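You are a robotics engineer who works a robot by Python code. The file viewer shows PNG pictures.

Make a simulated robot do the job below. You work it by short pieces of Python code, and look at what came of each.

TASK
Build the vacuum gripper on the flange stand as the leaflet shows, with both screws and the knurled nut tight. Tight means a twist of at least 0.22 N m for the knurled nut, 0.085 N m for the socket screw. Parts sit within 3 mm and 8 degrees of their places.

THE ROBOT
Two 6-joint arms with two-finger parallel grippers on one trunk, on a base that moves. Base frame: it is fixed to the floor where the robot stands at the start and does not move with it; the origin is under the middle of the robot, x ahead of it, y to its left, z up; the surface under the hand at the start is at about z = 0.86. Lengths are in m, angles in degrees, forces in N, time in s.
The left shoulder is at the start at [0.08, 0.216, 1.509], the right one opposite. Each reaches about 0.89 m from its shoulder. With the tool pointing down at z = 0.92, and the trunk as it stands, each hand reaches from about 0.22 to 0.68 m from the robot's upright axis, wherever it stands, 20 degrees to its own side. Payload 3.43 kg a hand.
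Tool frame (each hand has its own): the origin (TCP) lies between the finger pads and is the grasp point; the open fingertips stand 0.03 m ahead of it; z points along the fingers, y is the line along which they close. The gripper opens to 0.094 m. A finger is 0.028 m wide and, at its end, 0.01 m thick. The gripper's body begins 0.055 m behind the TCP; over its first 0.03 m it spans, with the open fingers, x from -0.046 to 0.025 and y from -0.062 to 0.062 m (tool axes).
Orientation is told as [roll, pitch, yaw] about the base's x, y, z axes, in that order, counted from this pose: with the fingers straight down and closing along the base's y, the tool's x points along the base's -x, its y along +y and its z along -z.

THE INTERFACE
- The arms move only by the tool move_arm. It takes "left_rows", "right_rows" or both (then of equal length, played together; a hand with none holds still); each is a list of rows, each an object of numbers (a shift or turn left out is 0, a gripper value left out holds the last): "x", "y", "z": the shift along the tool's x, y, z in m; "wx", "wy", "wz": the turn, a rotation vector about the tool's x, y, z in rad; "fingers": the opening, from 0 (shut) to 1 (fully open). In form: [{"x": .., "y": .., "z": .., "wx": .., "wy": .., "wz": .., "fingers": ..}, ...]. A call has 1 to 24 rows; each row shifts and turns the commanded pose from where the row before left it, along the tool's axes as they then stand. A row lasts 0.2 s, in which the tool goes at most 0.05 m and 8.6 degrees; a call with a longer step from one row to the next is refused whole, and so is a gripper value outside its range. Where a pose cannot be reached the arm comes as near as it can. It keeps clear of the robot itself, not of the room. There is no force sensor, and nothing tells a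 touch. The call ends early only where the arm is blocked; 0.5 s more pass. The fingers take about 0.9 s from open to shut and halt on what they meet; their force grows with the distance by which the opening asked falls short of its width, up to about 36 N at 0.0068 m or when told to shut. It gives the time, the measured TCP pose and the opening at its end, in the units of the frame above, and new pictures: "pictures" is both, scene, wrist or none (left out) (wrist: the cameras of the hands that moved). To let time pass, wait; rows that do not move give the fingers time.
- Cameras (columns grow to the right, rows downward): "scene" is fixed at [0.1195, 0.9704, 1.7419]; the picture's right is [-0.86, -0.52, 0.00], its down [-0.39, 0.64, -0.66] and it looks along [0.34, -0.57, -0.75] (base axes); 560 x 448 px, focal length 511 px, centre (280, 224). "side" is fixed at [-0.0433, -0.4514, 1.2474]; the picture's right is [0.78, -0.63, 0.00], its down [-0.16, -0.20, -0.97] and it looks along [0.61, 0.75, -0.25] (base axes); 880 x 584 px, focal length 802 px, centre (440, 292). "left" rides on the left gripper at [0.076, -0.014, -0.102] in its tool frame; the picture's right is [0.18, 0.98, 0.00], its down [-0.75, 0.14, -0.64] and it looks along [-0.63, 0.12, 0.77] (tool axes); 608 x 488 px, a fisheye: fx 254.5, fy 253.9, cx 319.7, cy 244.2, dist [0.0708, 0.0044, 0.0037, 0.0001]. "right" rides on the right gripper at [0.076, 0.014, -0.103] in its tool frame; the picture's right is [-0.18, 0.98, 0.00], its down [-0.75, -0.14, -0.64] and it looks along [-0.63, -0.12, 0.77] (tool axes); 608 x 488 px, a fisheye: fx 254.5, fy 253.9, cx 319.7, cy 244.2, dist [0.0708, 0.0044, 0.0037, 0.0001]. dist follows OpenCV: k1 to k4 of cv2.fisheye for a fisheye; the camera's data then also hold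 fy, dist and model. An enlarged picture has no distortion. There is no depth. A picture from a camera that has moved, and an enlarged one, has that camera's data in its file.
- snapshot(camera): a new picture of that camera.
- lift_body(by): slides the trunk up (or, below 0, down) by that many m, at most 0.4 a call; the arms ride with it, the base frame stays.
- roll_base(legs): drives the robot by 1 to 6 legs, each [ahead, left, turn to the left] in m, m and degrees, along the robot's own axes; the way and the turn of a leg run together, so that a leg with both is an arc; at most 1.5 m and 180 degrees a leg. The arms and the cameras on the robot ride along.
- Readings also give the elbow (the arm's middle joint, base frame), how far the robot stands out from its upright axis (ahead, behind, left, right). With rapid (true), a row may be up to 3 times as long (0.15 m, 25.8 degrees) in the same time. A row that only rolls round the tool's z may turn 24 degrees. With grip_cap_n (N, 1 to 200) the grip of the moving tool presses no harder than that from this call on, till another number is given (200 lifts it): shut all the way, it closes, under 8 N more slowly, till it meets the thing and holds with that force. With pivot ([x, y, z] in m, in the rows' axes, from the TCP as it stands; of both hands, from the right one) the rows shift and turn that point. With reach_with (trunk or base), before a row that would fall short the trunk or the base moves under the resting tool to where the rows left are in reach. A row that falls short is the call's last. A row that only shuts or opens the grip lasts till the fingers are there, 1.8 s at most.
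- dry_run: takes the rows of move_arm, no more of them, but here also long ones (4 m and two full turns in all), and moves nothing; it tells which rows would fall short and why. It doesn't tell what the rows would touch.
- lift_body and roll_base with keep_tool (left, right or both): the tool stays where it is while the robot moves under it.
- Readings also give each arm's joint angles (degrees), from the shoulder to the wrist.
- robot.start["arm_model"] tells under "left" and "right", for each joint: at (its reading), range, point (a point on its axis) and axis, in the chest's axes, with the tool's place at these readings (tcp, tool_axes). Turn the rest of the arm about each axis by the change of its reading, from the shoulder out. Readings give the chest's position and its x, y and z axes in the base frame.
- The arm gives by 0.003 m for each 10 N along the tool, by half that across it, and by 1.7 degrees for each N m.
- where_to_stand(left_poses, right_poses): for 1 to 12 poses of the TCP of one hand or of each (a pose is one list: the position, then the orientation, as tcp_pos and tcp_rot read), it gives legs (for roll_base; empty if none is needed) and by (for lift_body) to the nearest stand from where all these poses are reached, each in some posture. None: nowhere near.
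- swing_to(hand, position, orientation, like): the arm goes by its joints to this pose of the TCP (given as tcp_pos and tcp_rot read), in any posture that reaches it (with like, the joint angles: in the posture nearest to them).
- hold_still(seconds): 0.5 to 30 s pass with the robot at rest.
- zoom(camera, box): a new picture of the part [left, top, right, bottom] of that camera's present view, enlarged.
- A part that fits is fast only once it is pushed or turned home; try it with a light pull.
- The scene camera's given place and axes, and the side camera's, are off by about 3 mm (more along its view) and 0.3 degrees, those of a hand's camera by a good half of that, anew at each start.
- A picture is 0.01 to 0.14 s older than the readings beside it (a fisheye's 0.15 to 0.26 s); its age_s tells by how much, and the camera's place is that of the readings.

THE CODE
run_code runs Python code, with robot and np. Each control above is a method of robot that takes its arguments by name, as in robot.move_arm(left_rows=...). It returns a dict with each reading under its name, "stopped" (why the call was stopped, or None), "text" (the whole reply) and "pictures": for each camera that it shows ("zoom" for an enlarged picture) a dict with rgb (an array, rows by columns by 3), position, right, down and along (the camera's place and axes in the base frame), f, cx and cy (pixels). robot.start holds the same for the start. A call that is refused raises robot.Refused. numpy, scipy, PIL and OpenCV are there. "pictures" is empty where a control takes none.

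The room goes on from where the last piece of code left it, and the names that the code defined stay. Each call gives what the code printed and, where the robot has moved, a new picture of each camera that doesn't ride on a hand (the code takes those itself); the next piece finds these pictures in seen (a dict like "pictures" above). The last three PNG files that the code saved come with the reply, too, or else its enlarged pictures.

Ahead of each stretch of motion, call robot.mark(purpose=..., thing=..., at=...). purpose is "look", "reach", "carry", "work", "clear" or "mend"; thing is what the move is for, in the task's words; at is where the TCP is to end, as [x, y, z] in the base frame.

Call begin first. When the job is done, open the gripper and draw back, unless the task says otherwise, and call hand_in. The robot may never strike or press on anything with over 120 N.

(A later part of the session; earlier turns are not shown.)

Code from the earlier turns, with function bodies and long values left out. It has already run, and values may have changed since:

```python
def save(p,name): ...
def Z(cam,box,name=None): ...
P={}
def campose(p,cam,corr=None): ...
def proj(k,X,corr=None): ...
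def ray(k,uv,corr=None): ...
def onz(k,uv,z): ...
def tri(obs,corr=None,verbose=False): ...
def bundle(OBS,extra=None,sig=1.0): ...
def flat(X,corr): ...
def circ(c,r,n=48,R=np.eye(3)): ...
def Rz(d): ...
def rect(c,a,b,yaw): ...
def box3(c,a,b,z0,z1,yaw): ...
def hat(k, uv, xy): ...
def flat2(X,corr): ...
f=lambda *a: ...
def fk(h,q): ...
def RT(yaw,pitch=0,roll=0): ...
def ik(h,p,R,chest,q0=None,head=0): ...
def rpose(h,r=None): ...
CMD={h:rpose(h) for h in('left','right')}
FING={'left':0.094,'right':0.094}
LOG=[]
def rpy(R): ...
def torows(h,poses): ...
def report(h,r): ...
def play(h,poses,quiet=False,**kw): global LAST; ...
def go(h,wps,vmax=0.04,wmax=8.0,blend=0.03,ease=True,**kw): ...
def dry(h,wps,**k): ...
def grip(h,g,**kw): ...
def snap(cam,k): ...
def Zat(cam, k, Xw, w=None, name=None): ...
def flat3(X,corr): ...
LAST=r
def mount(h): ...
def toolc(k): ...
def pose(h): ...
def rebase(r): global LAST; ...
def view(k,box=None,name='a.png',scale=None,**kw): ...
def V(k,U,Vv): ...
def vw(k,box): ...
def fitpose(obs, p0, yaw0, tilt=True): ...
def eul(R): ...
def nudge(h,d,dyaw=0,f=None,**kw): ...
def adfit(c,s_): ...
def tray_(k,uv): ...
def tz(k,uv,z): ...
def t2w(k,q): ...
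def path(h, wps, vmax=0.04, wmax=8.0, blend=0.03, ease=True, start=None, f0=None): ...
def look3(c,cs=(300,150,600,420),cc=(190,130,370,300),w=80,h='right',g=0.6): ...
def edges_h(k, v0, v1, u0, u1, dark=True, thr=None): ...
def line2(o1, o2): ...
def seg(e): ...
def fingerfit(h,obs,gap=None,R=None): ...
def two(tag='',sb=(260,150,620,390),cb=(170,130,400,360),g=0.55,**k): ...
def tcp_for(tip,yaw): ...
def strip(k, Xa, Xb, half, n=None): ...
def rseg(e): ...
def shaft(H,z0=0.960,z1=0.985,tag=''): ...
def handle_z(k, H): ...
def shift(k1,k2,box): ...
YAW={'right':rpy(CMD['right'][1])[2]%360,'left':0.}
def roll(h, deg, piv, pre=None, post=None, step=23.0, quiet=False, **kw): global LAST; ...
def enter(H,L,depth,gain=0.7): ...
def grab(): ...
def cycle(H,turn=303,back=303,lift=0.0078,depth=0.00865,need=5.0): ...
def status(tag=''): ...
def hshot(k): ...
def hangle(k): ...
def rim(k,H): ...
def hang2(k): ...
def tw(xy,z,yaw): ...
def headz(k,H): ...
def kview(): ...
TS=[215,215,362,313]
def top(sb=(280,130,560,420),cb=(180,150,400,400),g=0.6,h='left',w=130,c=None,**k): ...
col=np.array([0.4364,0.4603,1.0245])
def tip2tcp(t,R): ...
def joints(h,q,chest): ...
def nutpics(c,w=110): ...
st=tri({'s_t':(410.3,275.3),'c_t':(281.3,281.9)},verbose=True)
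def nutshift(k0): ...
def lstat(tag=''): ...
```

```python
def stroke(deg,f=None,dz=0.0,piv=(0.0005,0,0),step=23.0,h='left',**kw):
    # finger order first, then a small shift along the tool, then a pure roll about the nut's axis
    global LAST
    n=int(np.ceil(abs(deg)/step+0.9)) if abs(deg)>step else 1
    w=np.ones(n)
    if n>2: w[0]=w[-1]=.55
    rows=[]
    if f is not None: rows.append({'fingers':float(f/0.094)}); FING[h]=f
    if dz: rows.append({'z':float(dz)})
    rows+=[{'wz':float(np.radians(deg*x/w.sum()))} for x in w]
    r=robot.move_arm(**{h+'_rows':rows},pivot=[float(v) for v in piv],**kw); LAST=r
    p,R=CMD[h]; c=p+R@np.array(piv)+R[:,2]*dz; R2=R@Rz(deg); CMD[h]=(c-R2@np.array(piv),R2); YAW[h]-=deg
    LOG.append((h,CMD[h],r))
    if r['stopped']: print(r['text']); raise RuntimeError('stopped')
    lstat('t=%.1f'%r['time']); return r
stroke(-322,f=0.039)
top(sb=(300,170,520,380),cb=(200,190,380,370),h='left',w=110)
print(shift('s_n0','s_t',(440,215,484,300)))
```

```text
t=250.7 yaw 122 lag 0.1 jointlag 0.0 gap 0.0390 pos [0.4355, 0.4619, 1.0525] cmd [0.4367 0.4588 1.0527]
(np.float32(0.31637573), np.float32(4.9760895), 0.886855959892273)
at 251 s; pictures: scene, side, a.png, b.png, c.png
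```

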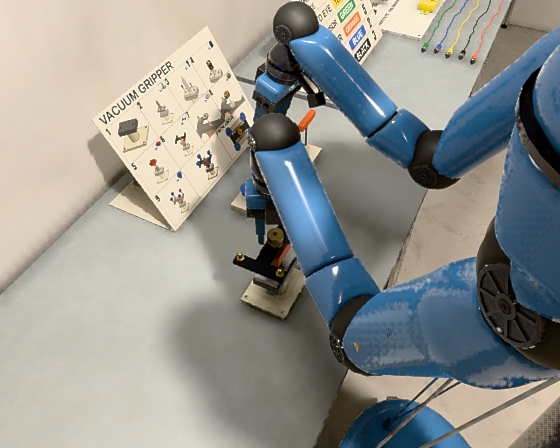

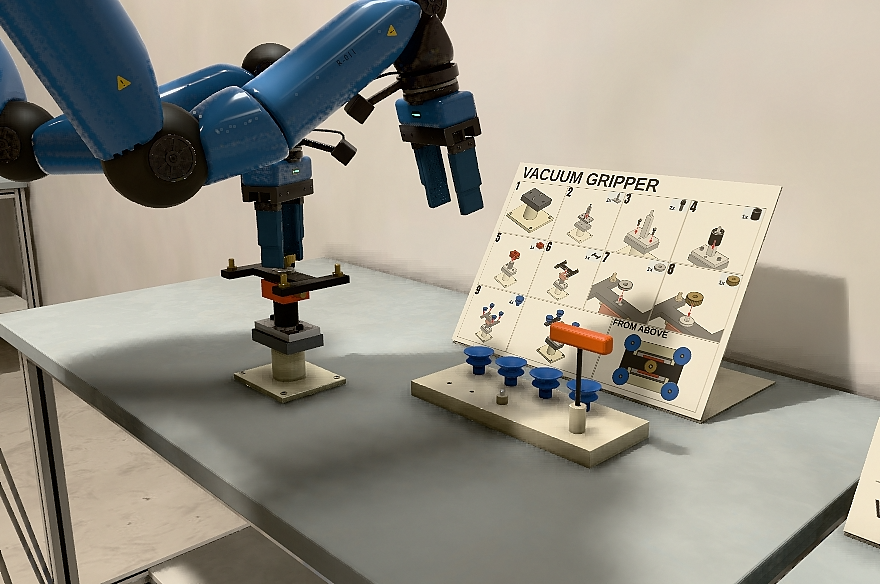

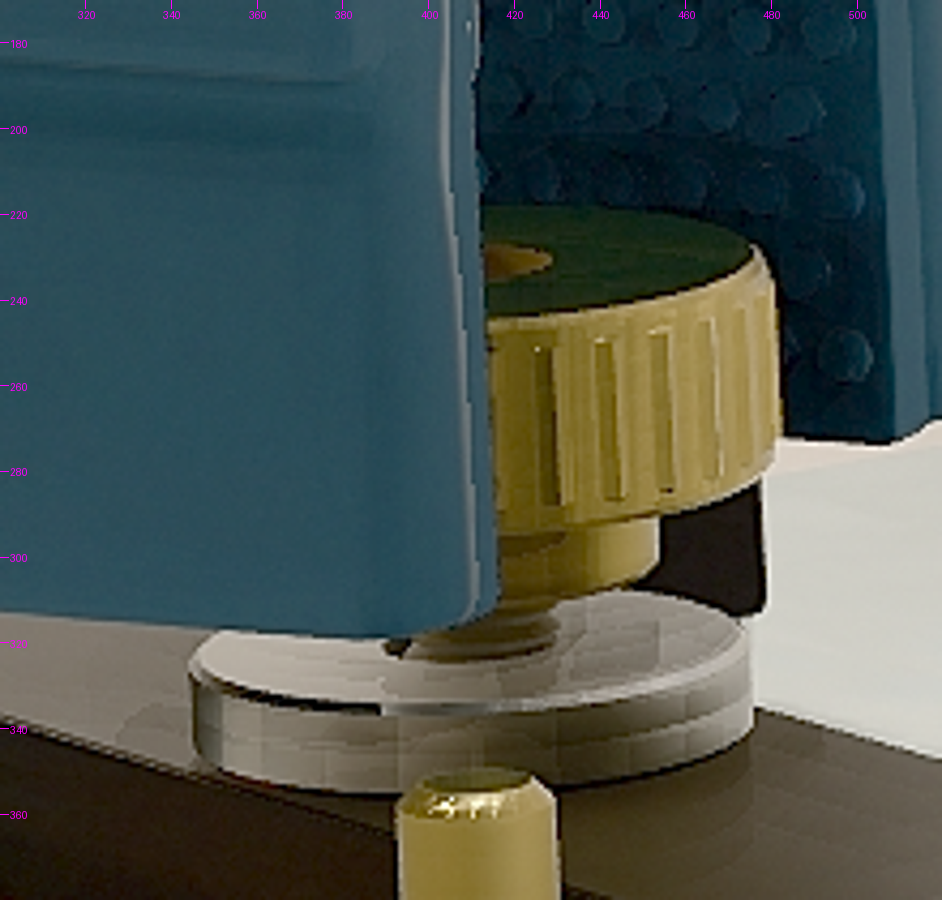

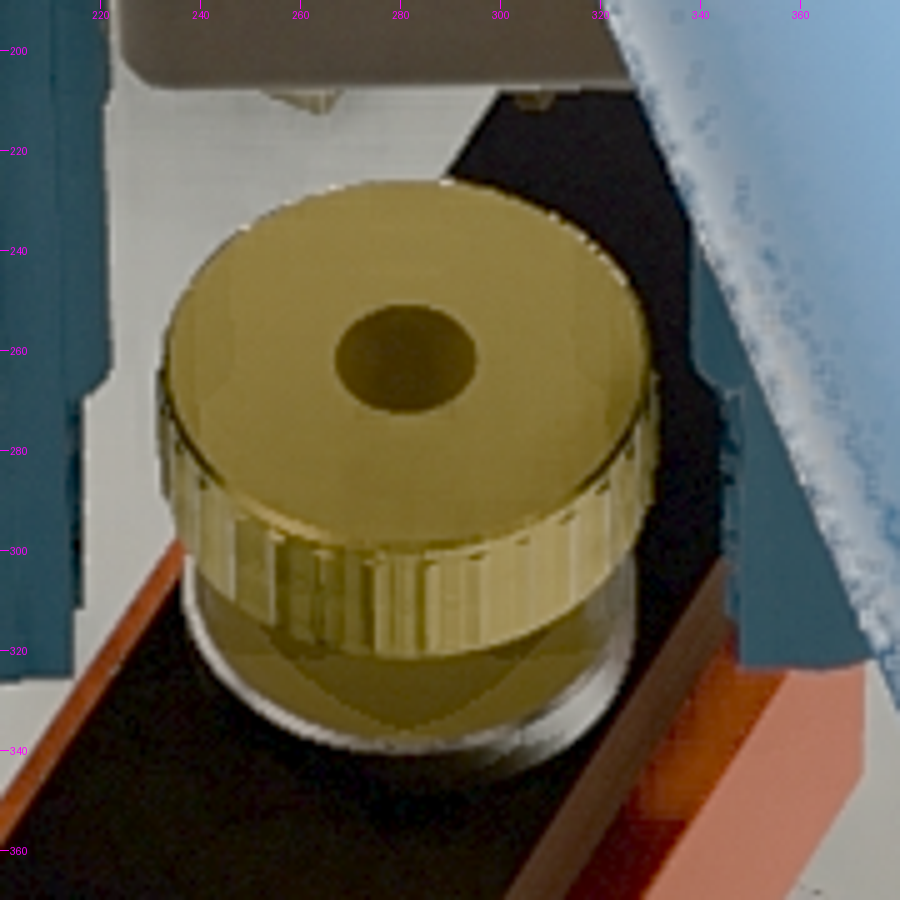

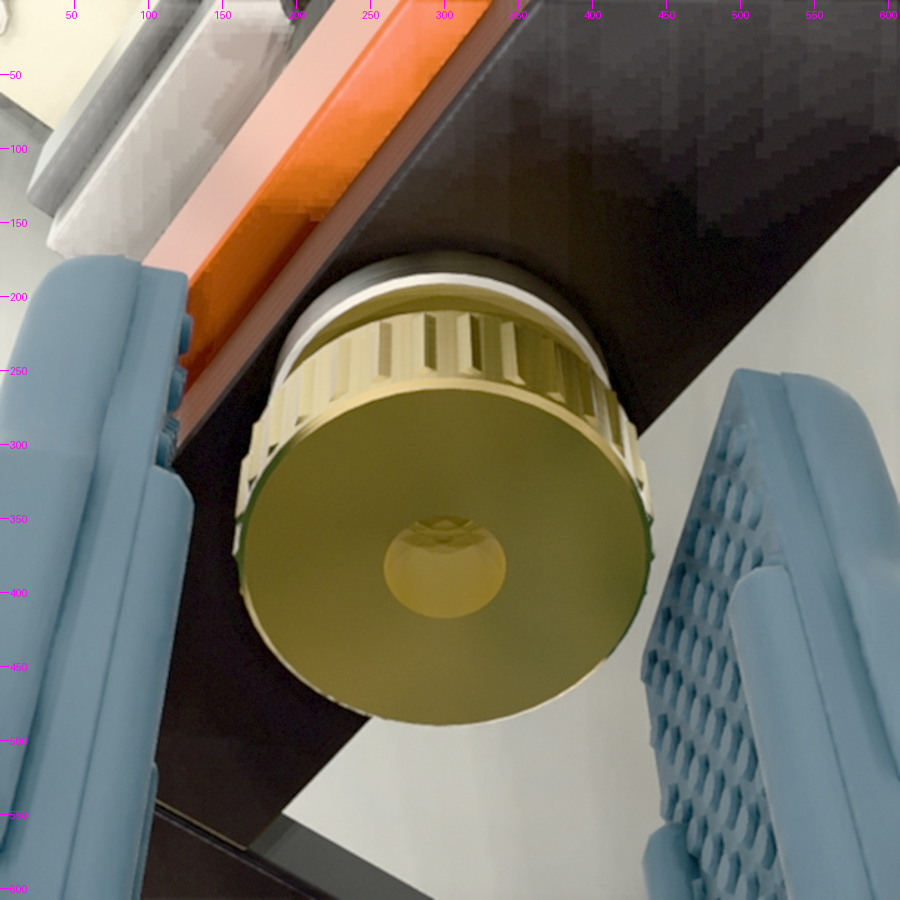

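```python
print(hat('s_t',(408.5,231),st),hat('s_t',(410.5,320),st),tz('L_t',V('L_t',445,566.5),0.0170)*1000)
P['s_n1']=P['s_t']
for i in range(2):
    stroke(322,f=0.0,dz=0.0007); stroke(-322,f=0.039,dz=0.0004)
stroke(322,f=0.0,dz=0.0007); stroke(-322,f=0.039,dz=0.0003)
top(sb=(300,170,520,380),cb=(200,190,380,370),h='left',w=110)
print(shift('s_n1','s_t',(420,215,484,300)))
```

```text
(np.float64(1.0342987541282183), np.float64(9.939348193504855e-05)) (np.float64(1.0146045863874043), np.float64(-0.0004742772213951493)) [ 0.124   0.2382 17.    ]
t=254.9 yaw -200 lag 0.0 jointlag -0.3 gap 0.0271 pos [0.4361, 0.4603, 1.0505] cmd [0.4365 0.4585 1.052 ]
t=259.2 yaw 122 lag 0.1 jointlag -0.2 gap 0.0390 pos [0.4372, 0.4611, 1.0496] cmd [0.4367 0.4588 1.0516]
t=263.5 yaw -200 lag -0.2 jointlag -0.3 gap 0.0272 pos [0.4348, 0.4604, 1.0484] cmd [0.4365 0.4585 1.0509]
t=267.5 yaw 122 lag -0.1 jointlag -0.4 gap 0.0394 pos [0.4364, 0.4628, 1.0499] cmd [0.4367 0.4588 1.0505]
t=271.7 yaw -200 lag -0.1 jointlag -0.3 gap 0.0272 pos [0.4359, 0.4608, 1.0477] cmd [0.4365 0.4585 1.0498]
t=275.8 yaw 122 lag -0.1 jointlag -0.2 gap 0.0390 pos [0.4361, 0.4621, 1.0487] cmd [0.4367 0.4588 1.0495]
(np.float32(0.93948364), np.float32(14.820389), 0.9192866086959839)
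at 276 s; pictures: scene, side, a.png, b.png, c.png
```

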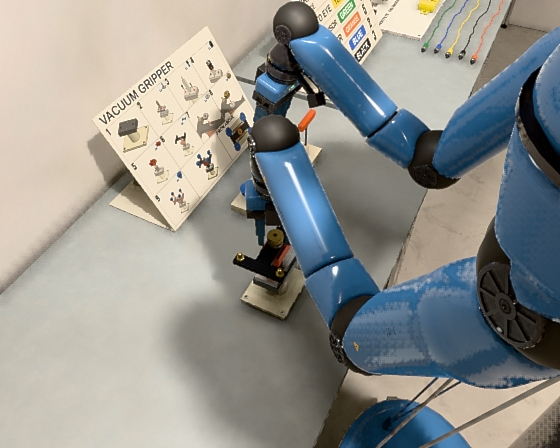

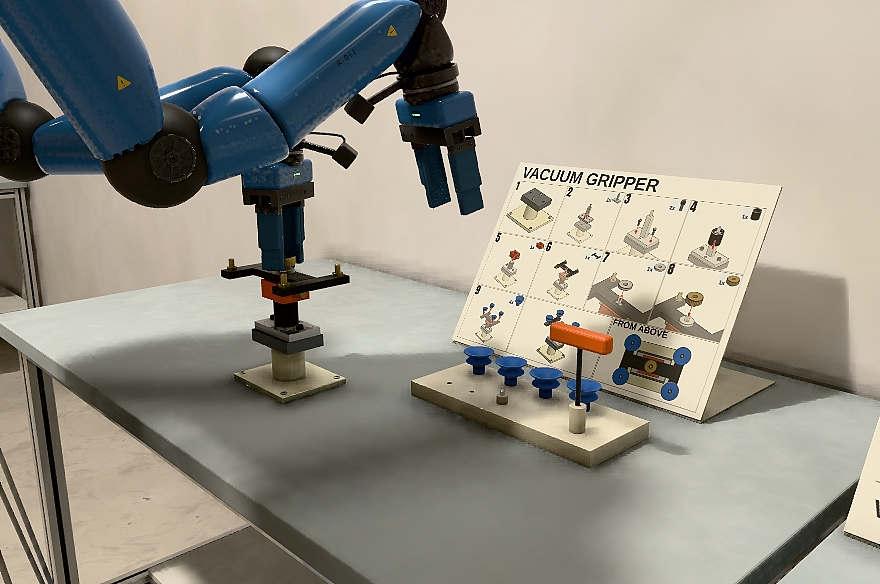

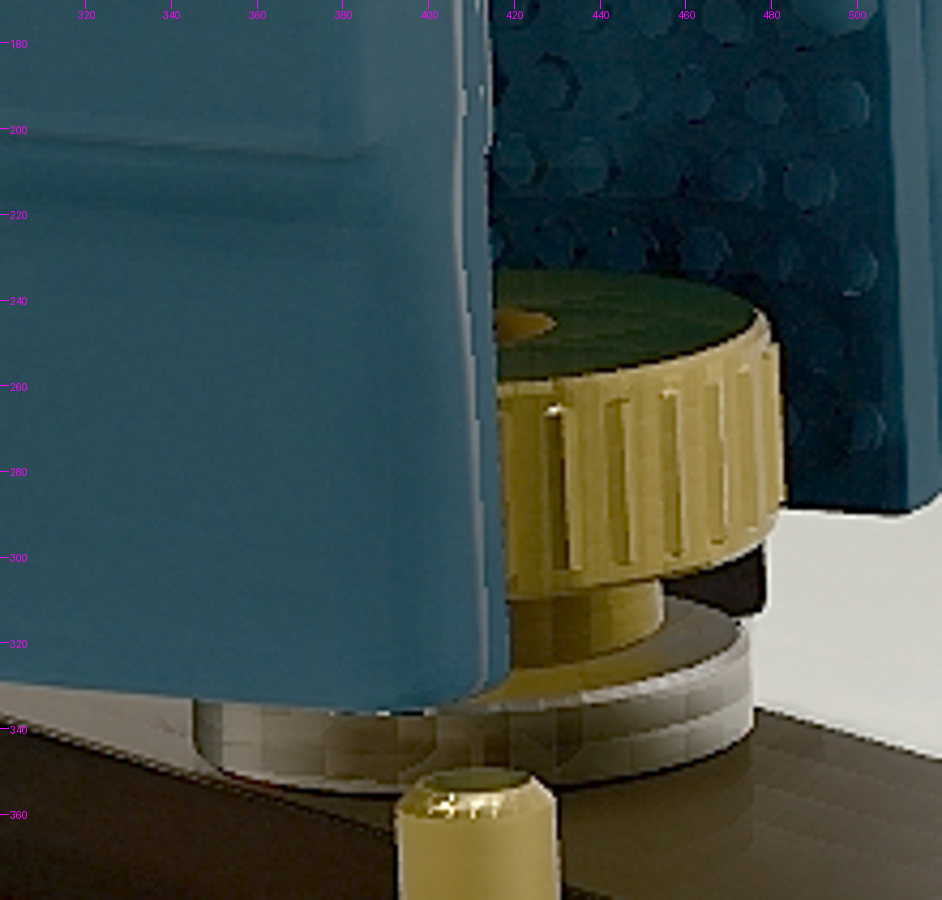

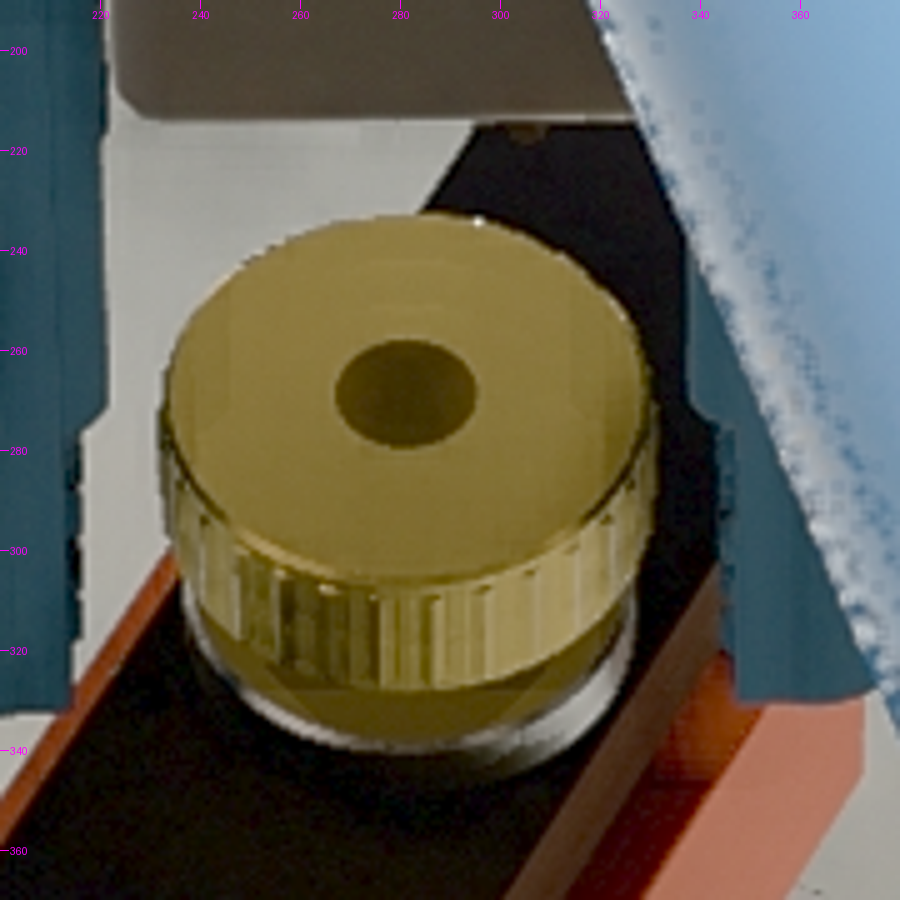

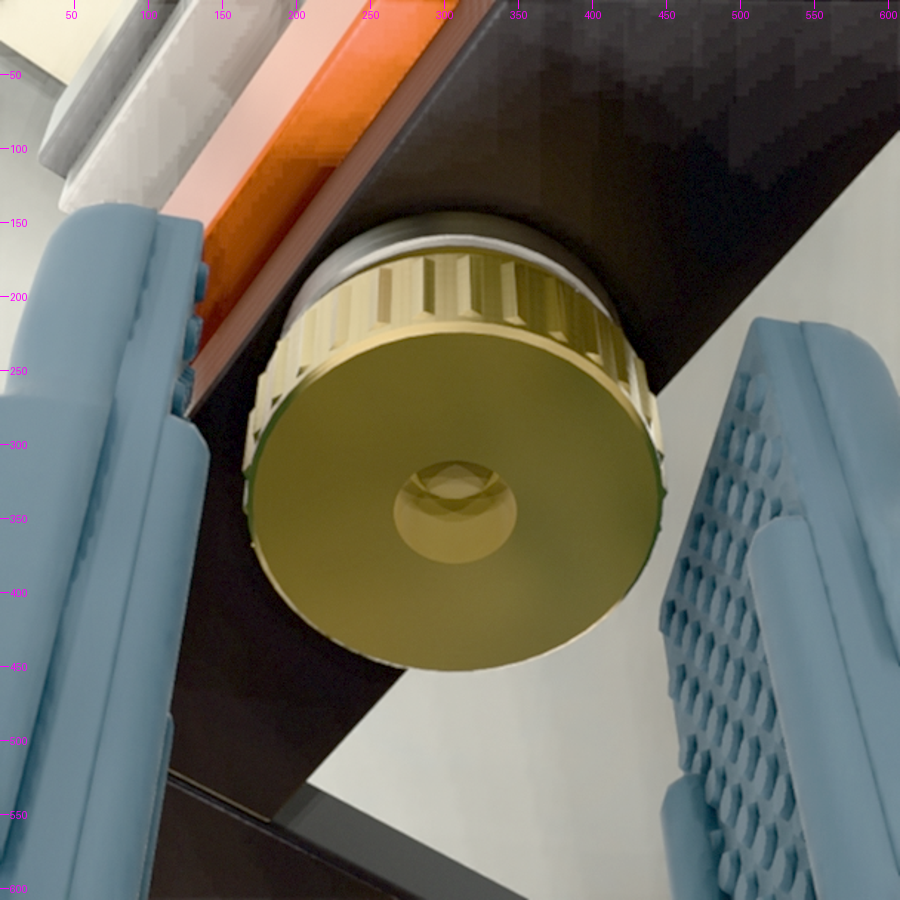

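```python
def rib(k):
    # where the knurl's ribs stand in the hand camera (fixed box)
    P[k]=Z('left',RB); P[k]['read']=LAST
u,v=proj('L_',np.array([col[0],col[1],1.028])); RB=[int(u-45),int(v-50),int(u+45),int(v+40)]
stroke(130,f=0.0,dz=0.0003); rib('r0')
for i in range(3):
    stroke(23); rib('r%d'%(i+1))
    r=LAST; e=(r['left_tcp_rot'][2]-YAW['left']+180)%360-180
    if e>0.6: break
from PIL import Image
ims=[P['r%d'%j]['rgb'][80:380,100:520] for j in range(i+2)]
Image.fromarray(np.vstack(ims)).save('a.png')
```

```text
t=278.4 yaw -8 lag 0.0 jointlag -0.4 gap 0.0281 pos [0.4368, 0.4609, 1.0481] cmd [0.4375 0.4583 1.0492]
t=278.9 yaw -31 lag 0.1 jointlag -0.2 gap 0.0271 pos [0.4368, 0.4607, 1.048] cmd [0.4374 0.4581 1.0492]
t=279.6 yaw -54 lag -0.1 jointlag -0.3 gap 0.0270 pos [0.4367, 0.4605, 1.048] cmd [0.4373 0.458  1.0492]
t=280.2 yaw -77 lag 0.3 jointlag 0.1 gap 0.0270 pos [0.4365, 0.4605, 1.0479] cmd [0.4371 0.4579 1.0492]
at 280 s; pictures: scene, side, a.png
```

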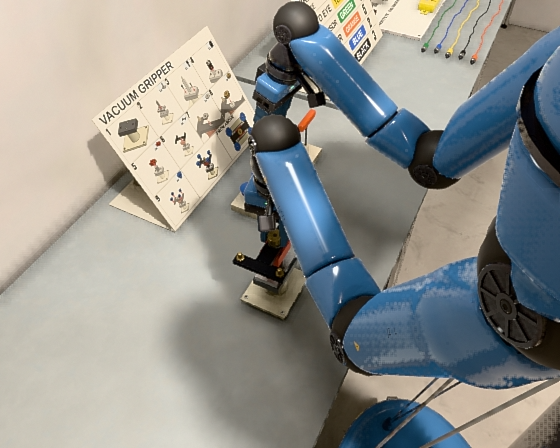

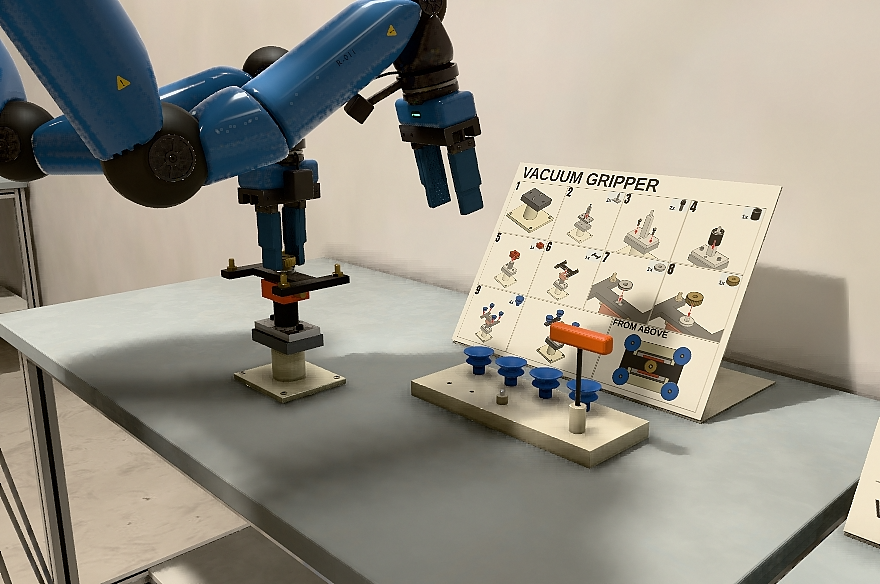

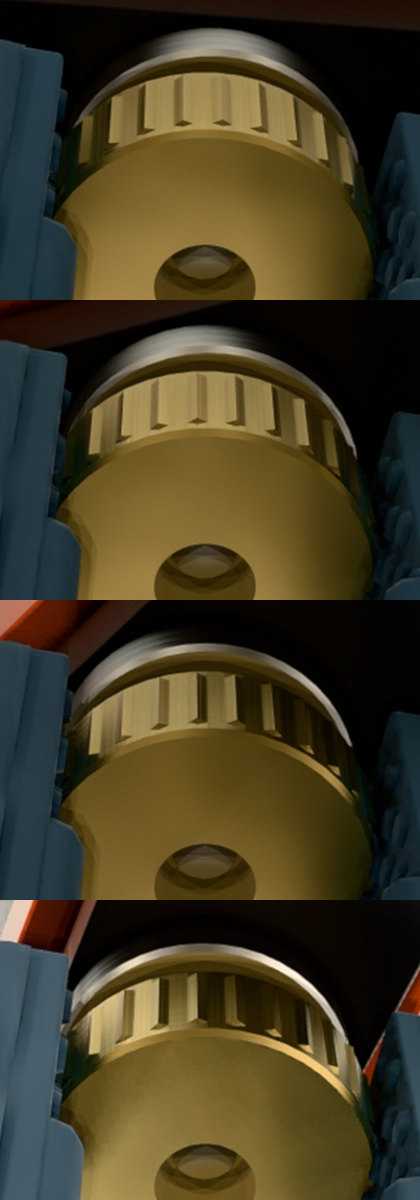

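```python
stroke(23); rib('r4')
r=LAST; e=(r['left_tcp_rot'][2]-YAW['left']+180)%360-180
ks=['r2','r3','r4']
if e<0.7:
    stroke(20); rib('r5'); ks.append('r5')
Image.fromarray(np.vstack([P[k]['rgb'][80:380,100:520] for k in ks])).save('a.png')
pose('left')
```

```text
t=281.0 yaw -100 lag 0.4 jointlag 0.1 gap 0.0270 pos [0.4363, 0.4605, 1.0479] cmd [0.4369 0.4579 1.0492]
t=281.7 yaw -120 lag 0.2 jointlag 0.0 gap 0.0270 pos [0.4349, 0.4606, 1.0479] cmd [0.4367 0.4579 1.0492]
left cam-pose [0.4371 0.4598 1.0485] [   0.15   -0.11 -119.78] - cmd mm [ 0.4  1.8 -0.7] deg [-0.17 -0.08  0.22]
at 282 s; pictures: scene, side, a.png
```

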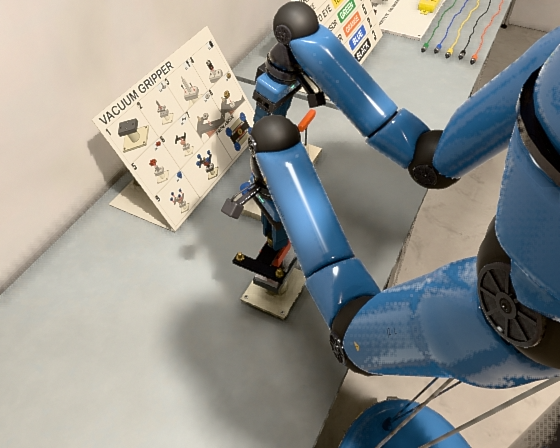

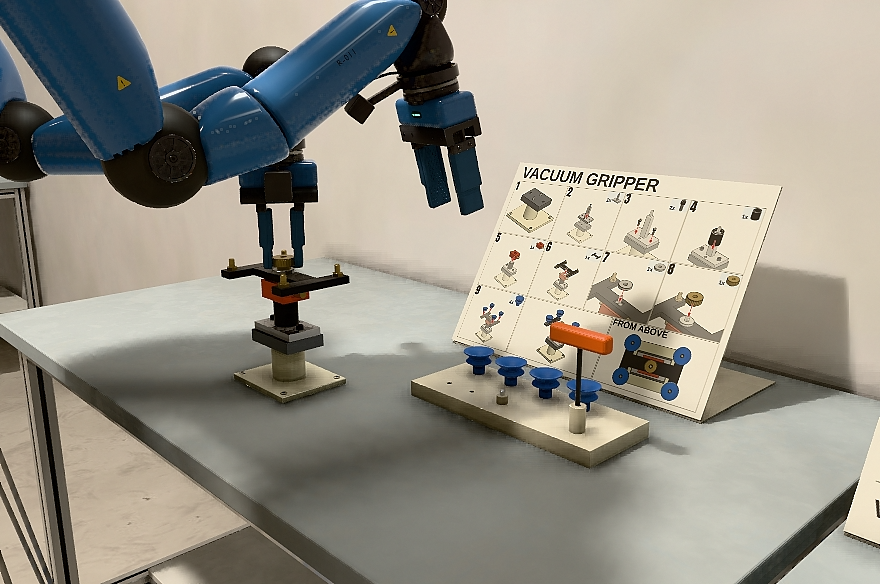

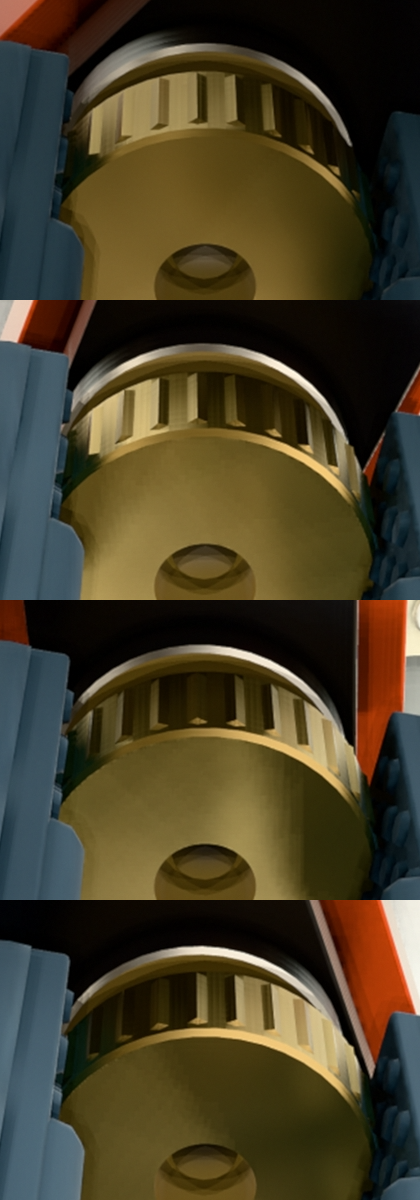

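```python
P['s_q0']=Z('side',TS); view('s_q0',(300,200,520,380),'b.png',gamma=.6)
print(shift('s_n1','s_q0',(420,215,470,300)))
ks=['r5']
for i in range(2):
    stroke(23); k='r%d'%(6+i); rib(k); ks.append(k); pose('left')
    r=LAST; e=(r['left_tcp_rot'][2]-YAW['left']+180)%360-180
    if e>0.75: break
Image.fromarray(np.vstack([P[k]['rgb'][80:380,100:520] for k in ks])).save('a.png')
P['s_q1']=Z('side',TS); view('s_q1',(300,200,520,380),'c.png',gamma=.6)
```

```text
(np.float32(134.7649), np.float32(212.10931), 0.6931182742118835)
t=282.2 yaw -143 lag 0.6 jointlag 0.4 gap 0.0270 pos [0.4348, 0.4607, 1.0479] cmd [0.4366 0.4581 1.0492]
left cam-pose [0.4356 0.4596 1.0474] [   0.18   -0.2  -142.46] - cmd mm [-1.   1.5 -1.8] deg [-0.26  0.05  0.54]
t=282.8 yaw -166 lag 0.7 jointlag 0.6 gap 0.0270 pos [0.4347, 0.4609, 1.0478] cmd [0.4365 0.4583 1.0492]
left cam-pose [0.4358 0.4603 1.0488] [   0.05   -0.12 -165.3 ] - cmd mm [-0.7  2.1 -0.4] deg [-0.08  0.1   0.7 ]
at 283 s; pictures: scene, side, b.png, a.png, c.png
```

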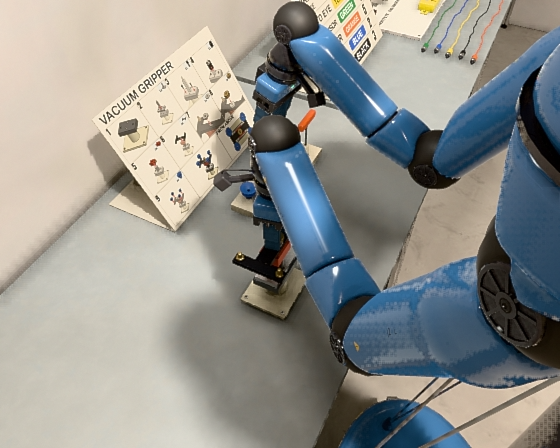

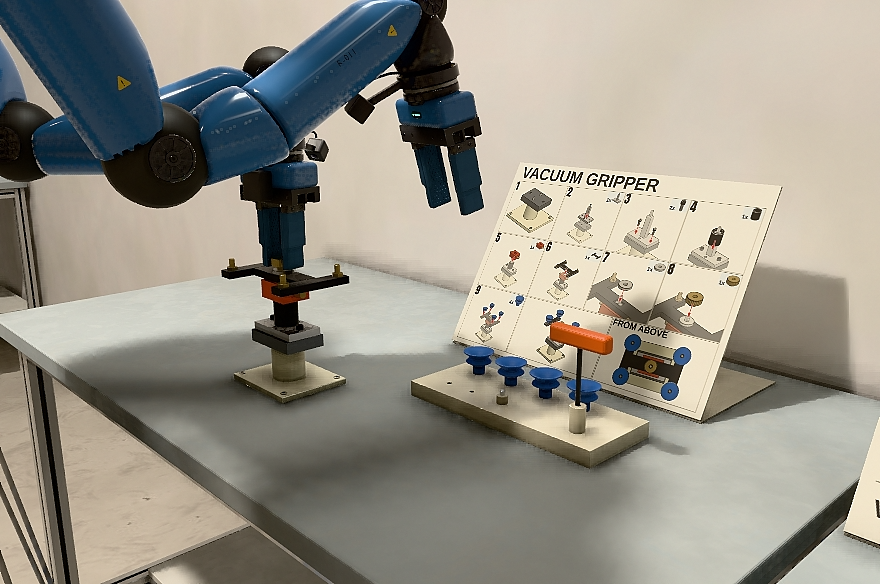

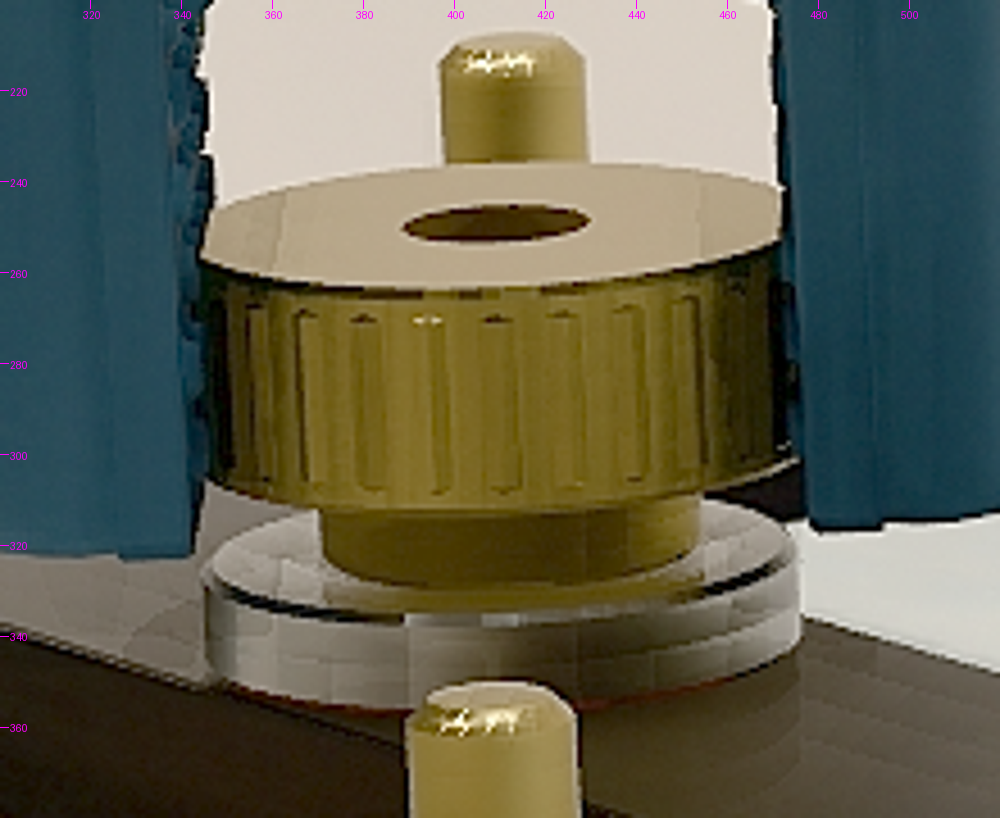

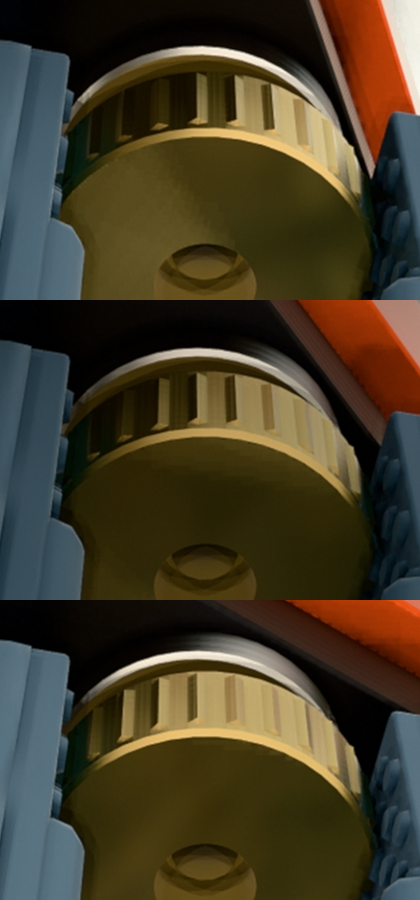

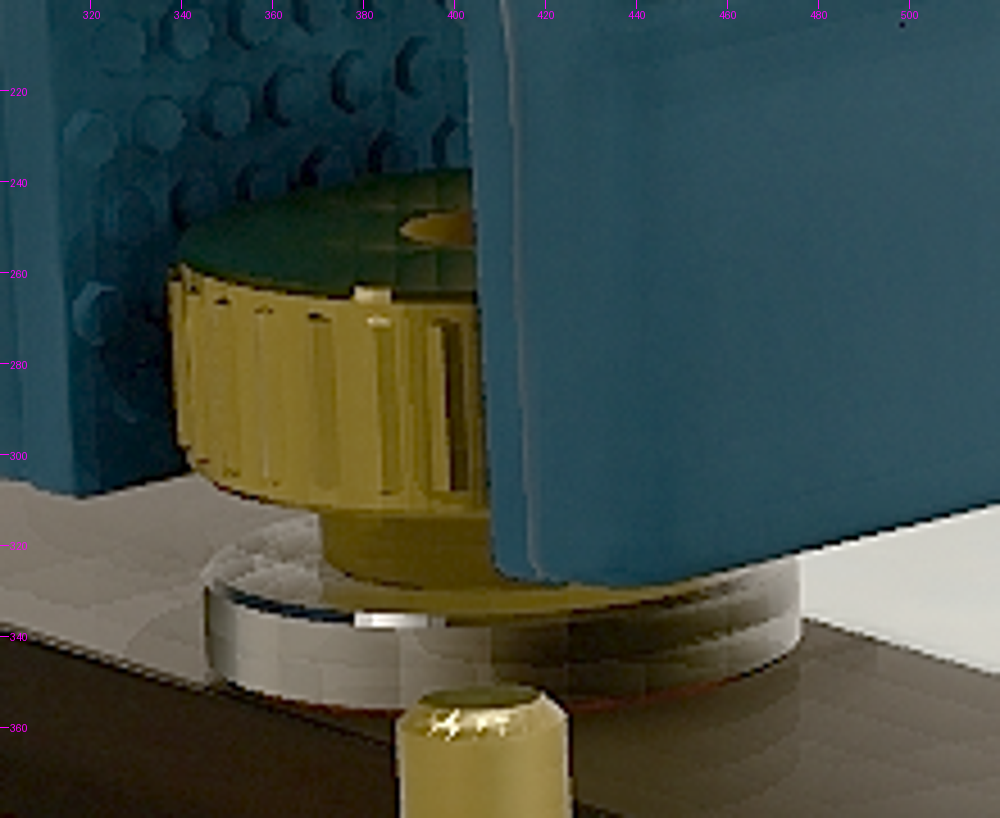

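```python
robot.mark(purpose='clear',thing='knurled nut',at=[0.50,0.76,1.08])
p0=CMD['left'][0]
wps=[(p0+[0,0.002,0.024],RT(-166),None),([0.46,0.56,1.073],RT(-140),None),([0.50,0.77,1.085],RT(-90),None)]
dry('left',wps,wmax=8.4,blend=0.01)
grip('left',0.042); lstat('open')
go('left',wps,wmax=8.4,blend=0.01); YAW['left']=-90
P['s_t']=Z('side',TS); P['c_t']=Z('scene',[222,200,322,280])
view('s_t',None,'a.png',gamma=.6,grid=50); view('c_t',None,'b.png',gamma=.6,grid=50)
```

```text
left hand would fall short: row 4, 6 (row 4: joint 5 at its end (1 is at the shoulder); short by 0.021 m and 5.0 degrees; no clear posture reaches the last pose from here; it does with the base -0.071 m ahead and 0.071 to the left; it does with the tool turned by [11.0, -11.0, 0.0] degrees about the base axes; with reach_with the robot looks for a place from which the rows are in reach)
left t=283.8 pos [0.4358 0.4627 1.0467] rot [0.1, -0.2, -165.9] err mm [-0.7  4.4 -2.5] deg [-0.1  0.2  0.1] gap 0.0421 q [-36.3, 19.4, 0.0, 90.7, 0.2, -110.1, -129.8] chest [-0.0208, 0.5203, 1.5078]  
open yaw -166 lag 0.1 jointlag -0.1 gap 0.0421 pos [0.4358, 0.4627, 1.0467] cmd [0.4365 0.4583 1.0492]
left t=285.0 pos [0.4524 0.5253 1.0712] rot [0.3, 0.4, -150.3] err mm [ -47.6 -244.7  -13.8] deg [  0.2  -0.5 -60.3] gap 0.0421 q [-28.6, 16.9, 0.0, 98.7, -0.1, -115.1, -122.1] chest [-0.0204, 0.5192, 1.5082]
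at 285 s; pictures: scene, side, a.png, b.png
```

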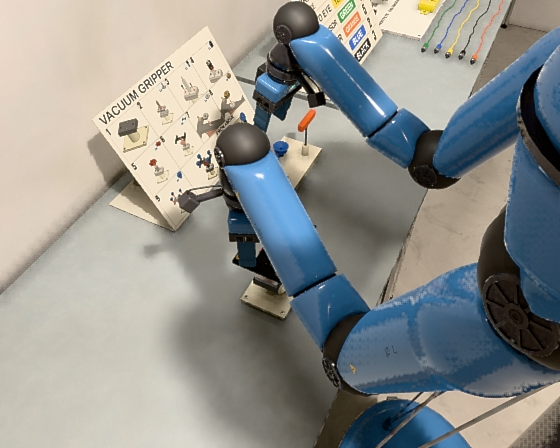

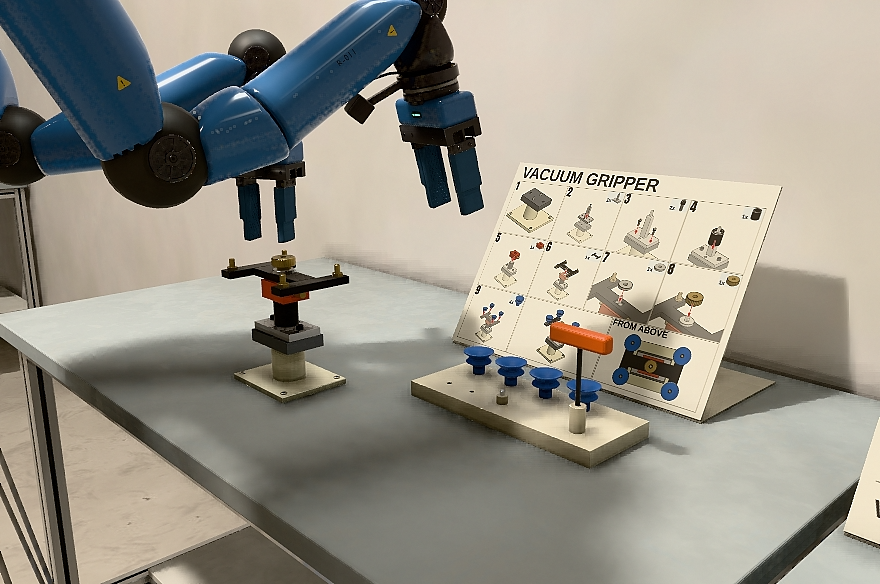

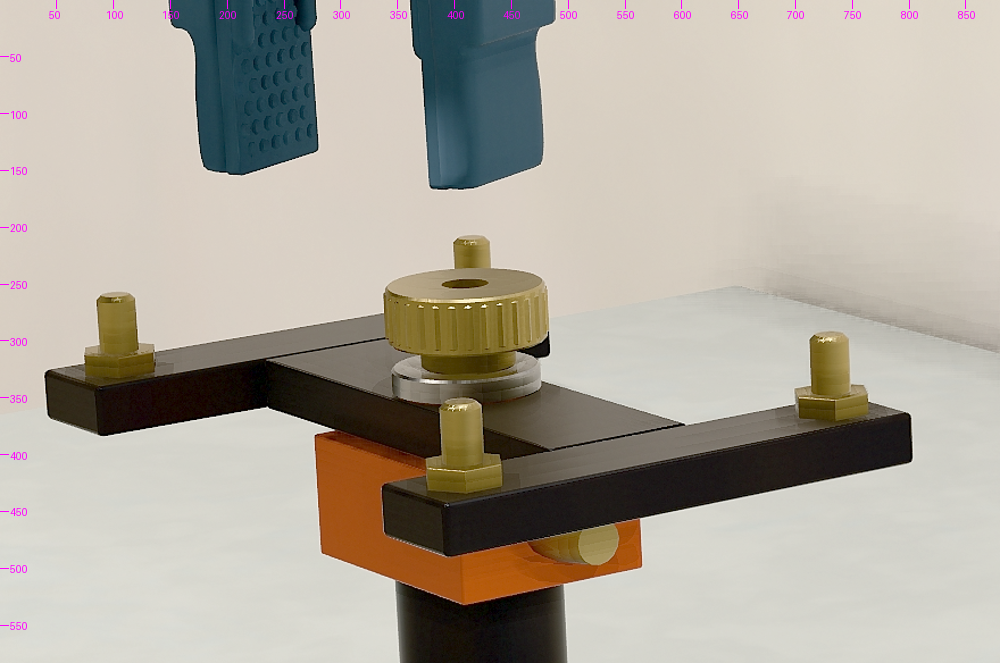

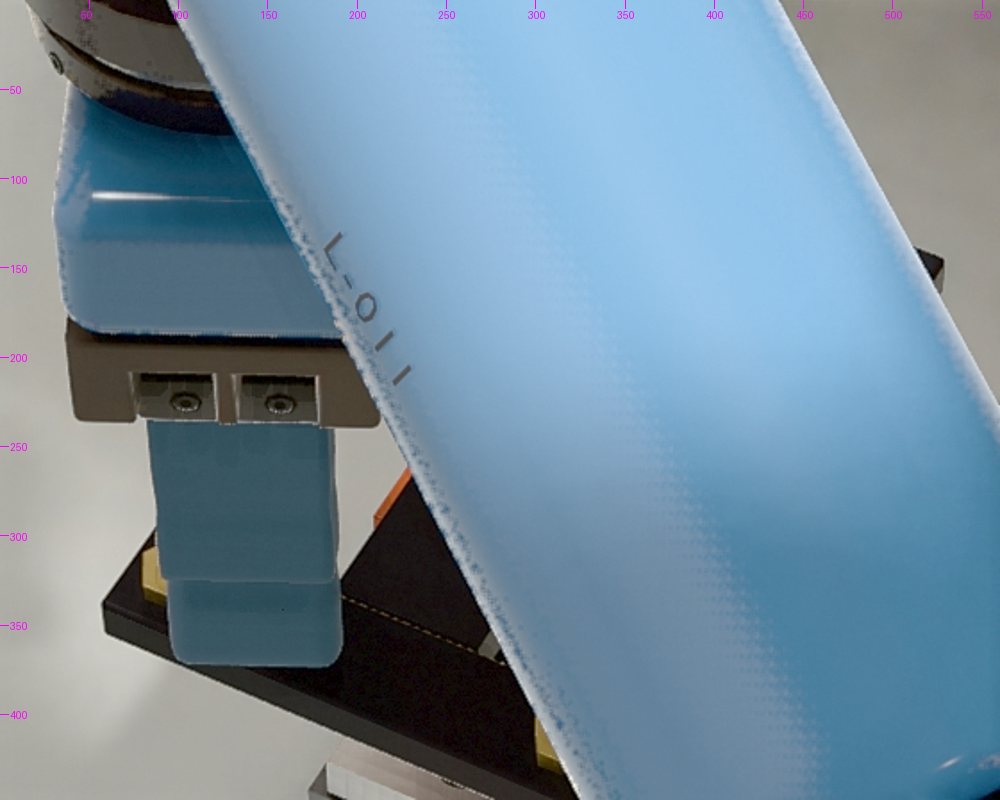

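```python
print(LAST['text'][:900])
p,Rm=rpose('left'); CMD['left']=(p+np.array([0.0005,-0.002,0.001]),RT(-150.3))
wps=[([0.505,0.60,1.071],RT(-128),None),([0.54,0.78,1.075],RT(-85),None)]
rows,_,_=torows('left',path('left',wps,wmax=8.4)); r=robot.dry_run(left_rows=rows); print(r['text'])
if 'every row' in r['text']:
    go('left',wps,wmax=8.4); YAW['left']=-85
    P['s_t']=Z('side',TS); P['c_t']=Z('scene',[226,200,326,280])
    view('s_t',None,'a.png',gamma=.6,grid=50); view('c_t',None,'b.png',gamma=.6,grid=50)
```

```text
time: 285.0
left_tcp_pos: [0.4524, 0.5253, 1.0712]
left_tcp_rot: [0.3, 0.4, -150.3]
left_finger_gap: 0.0421
left_joint angles: [-28.6, 16.9, 0.0, 98.7, -0.1, -115.1, -122.1]
left_elbow: [0.1813, 0.6721, 1.1691]
left hand out of reach, approached as far as the arm can: row 4 (row 4: joint 5 at its end (1 is at the shoulder); short by 0.032 m and 8.0 degrees)
right_tcp_pos: [0.5595, 0.271, 1.1327]
right_tcp_rot: [0.3, -14.5, -5.1]
right_finger_gap: 0.0557
right_joint angles: [4.1, 21.1, 0.0, 103.1, 0.0, -109.6, 1.3]
right_elbow: [0.2244, 0.2962, 1.184]
left joints allow a turn about the tool's z of: [50.0, -290.0]
trunk travel left (down, up): [-0.84, 0.0]
robot x, y, heading: [-0.0173, 0.5195, 0.1]
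stands out: [0.609, 0.351, 0.31, 0.31]
chest position: [-0.0204, 0.5192, 1.5082]
chest axes: [[1.0, 0.0044, -0.0001], [-0.0044, 1.0, 0.0006], [0.0001, -0.0006, 1.0]]
every row is in reach
left t=287.2 pos [0.5392 0.7827 1.0737] rot [0.2, -0.2, -84.4] err mm [-0.8  2.7 -1.3] deg [-0.2 -0.2  0.6] gap 0.0421 q [5.4, 22.9, 0.0, 90.1, 0.3, -112.8, -90.1] chest [-0.0194, 0.5201, 1.507]
at 287 s; pictures: scene, side, a.png, b.png
```

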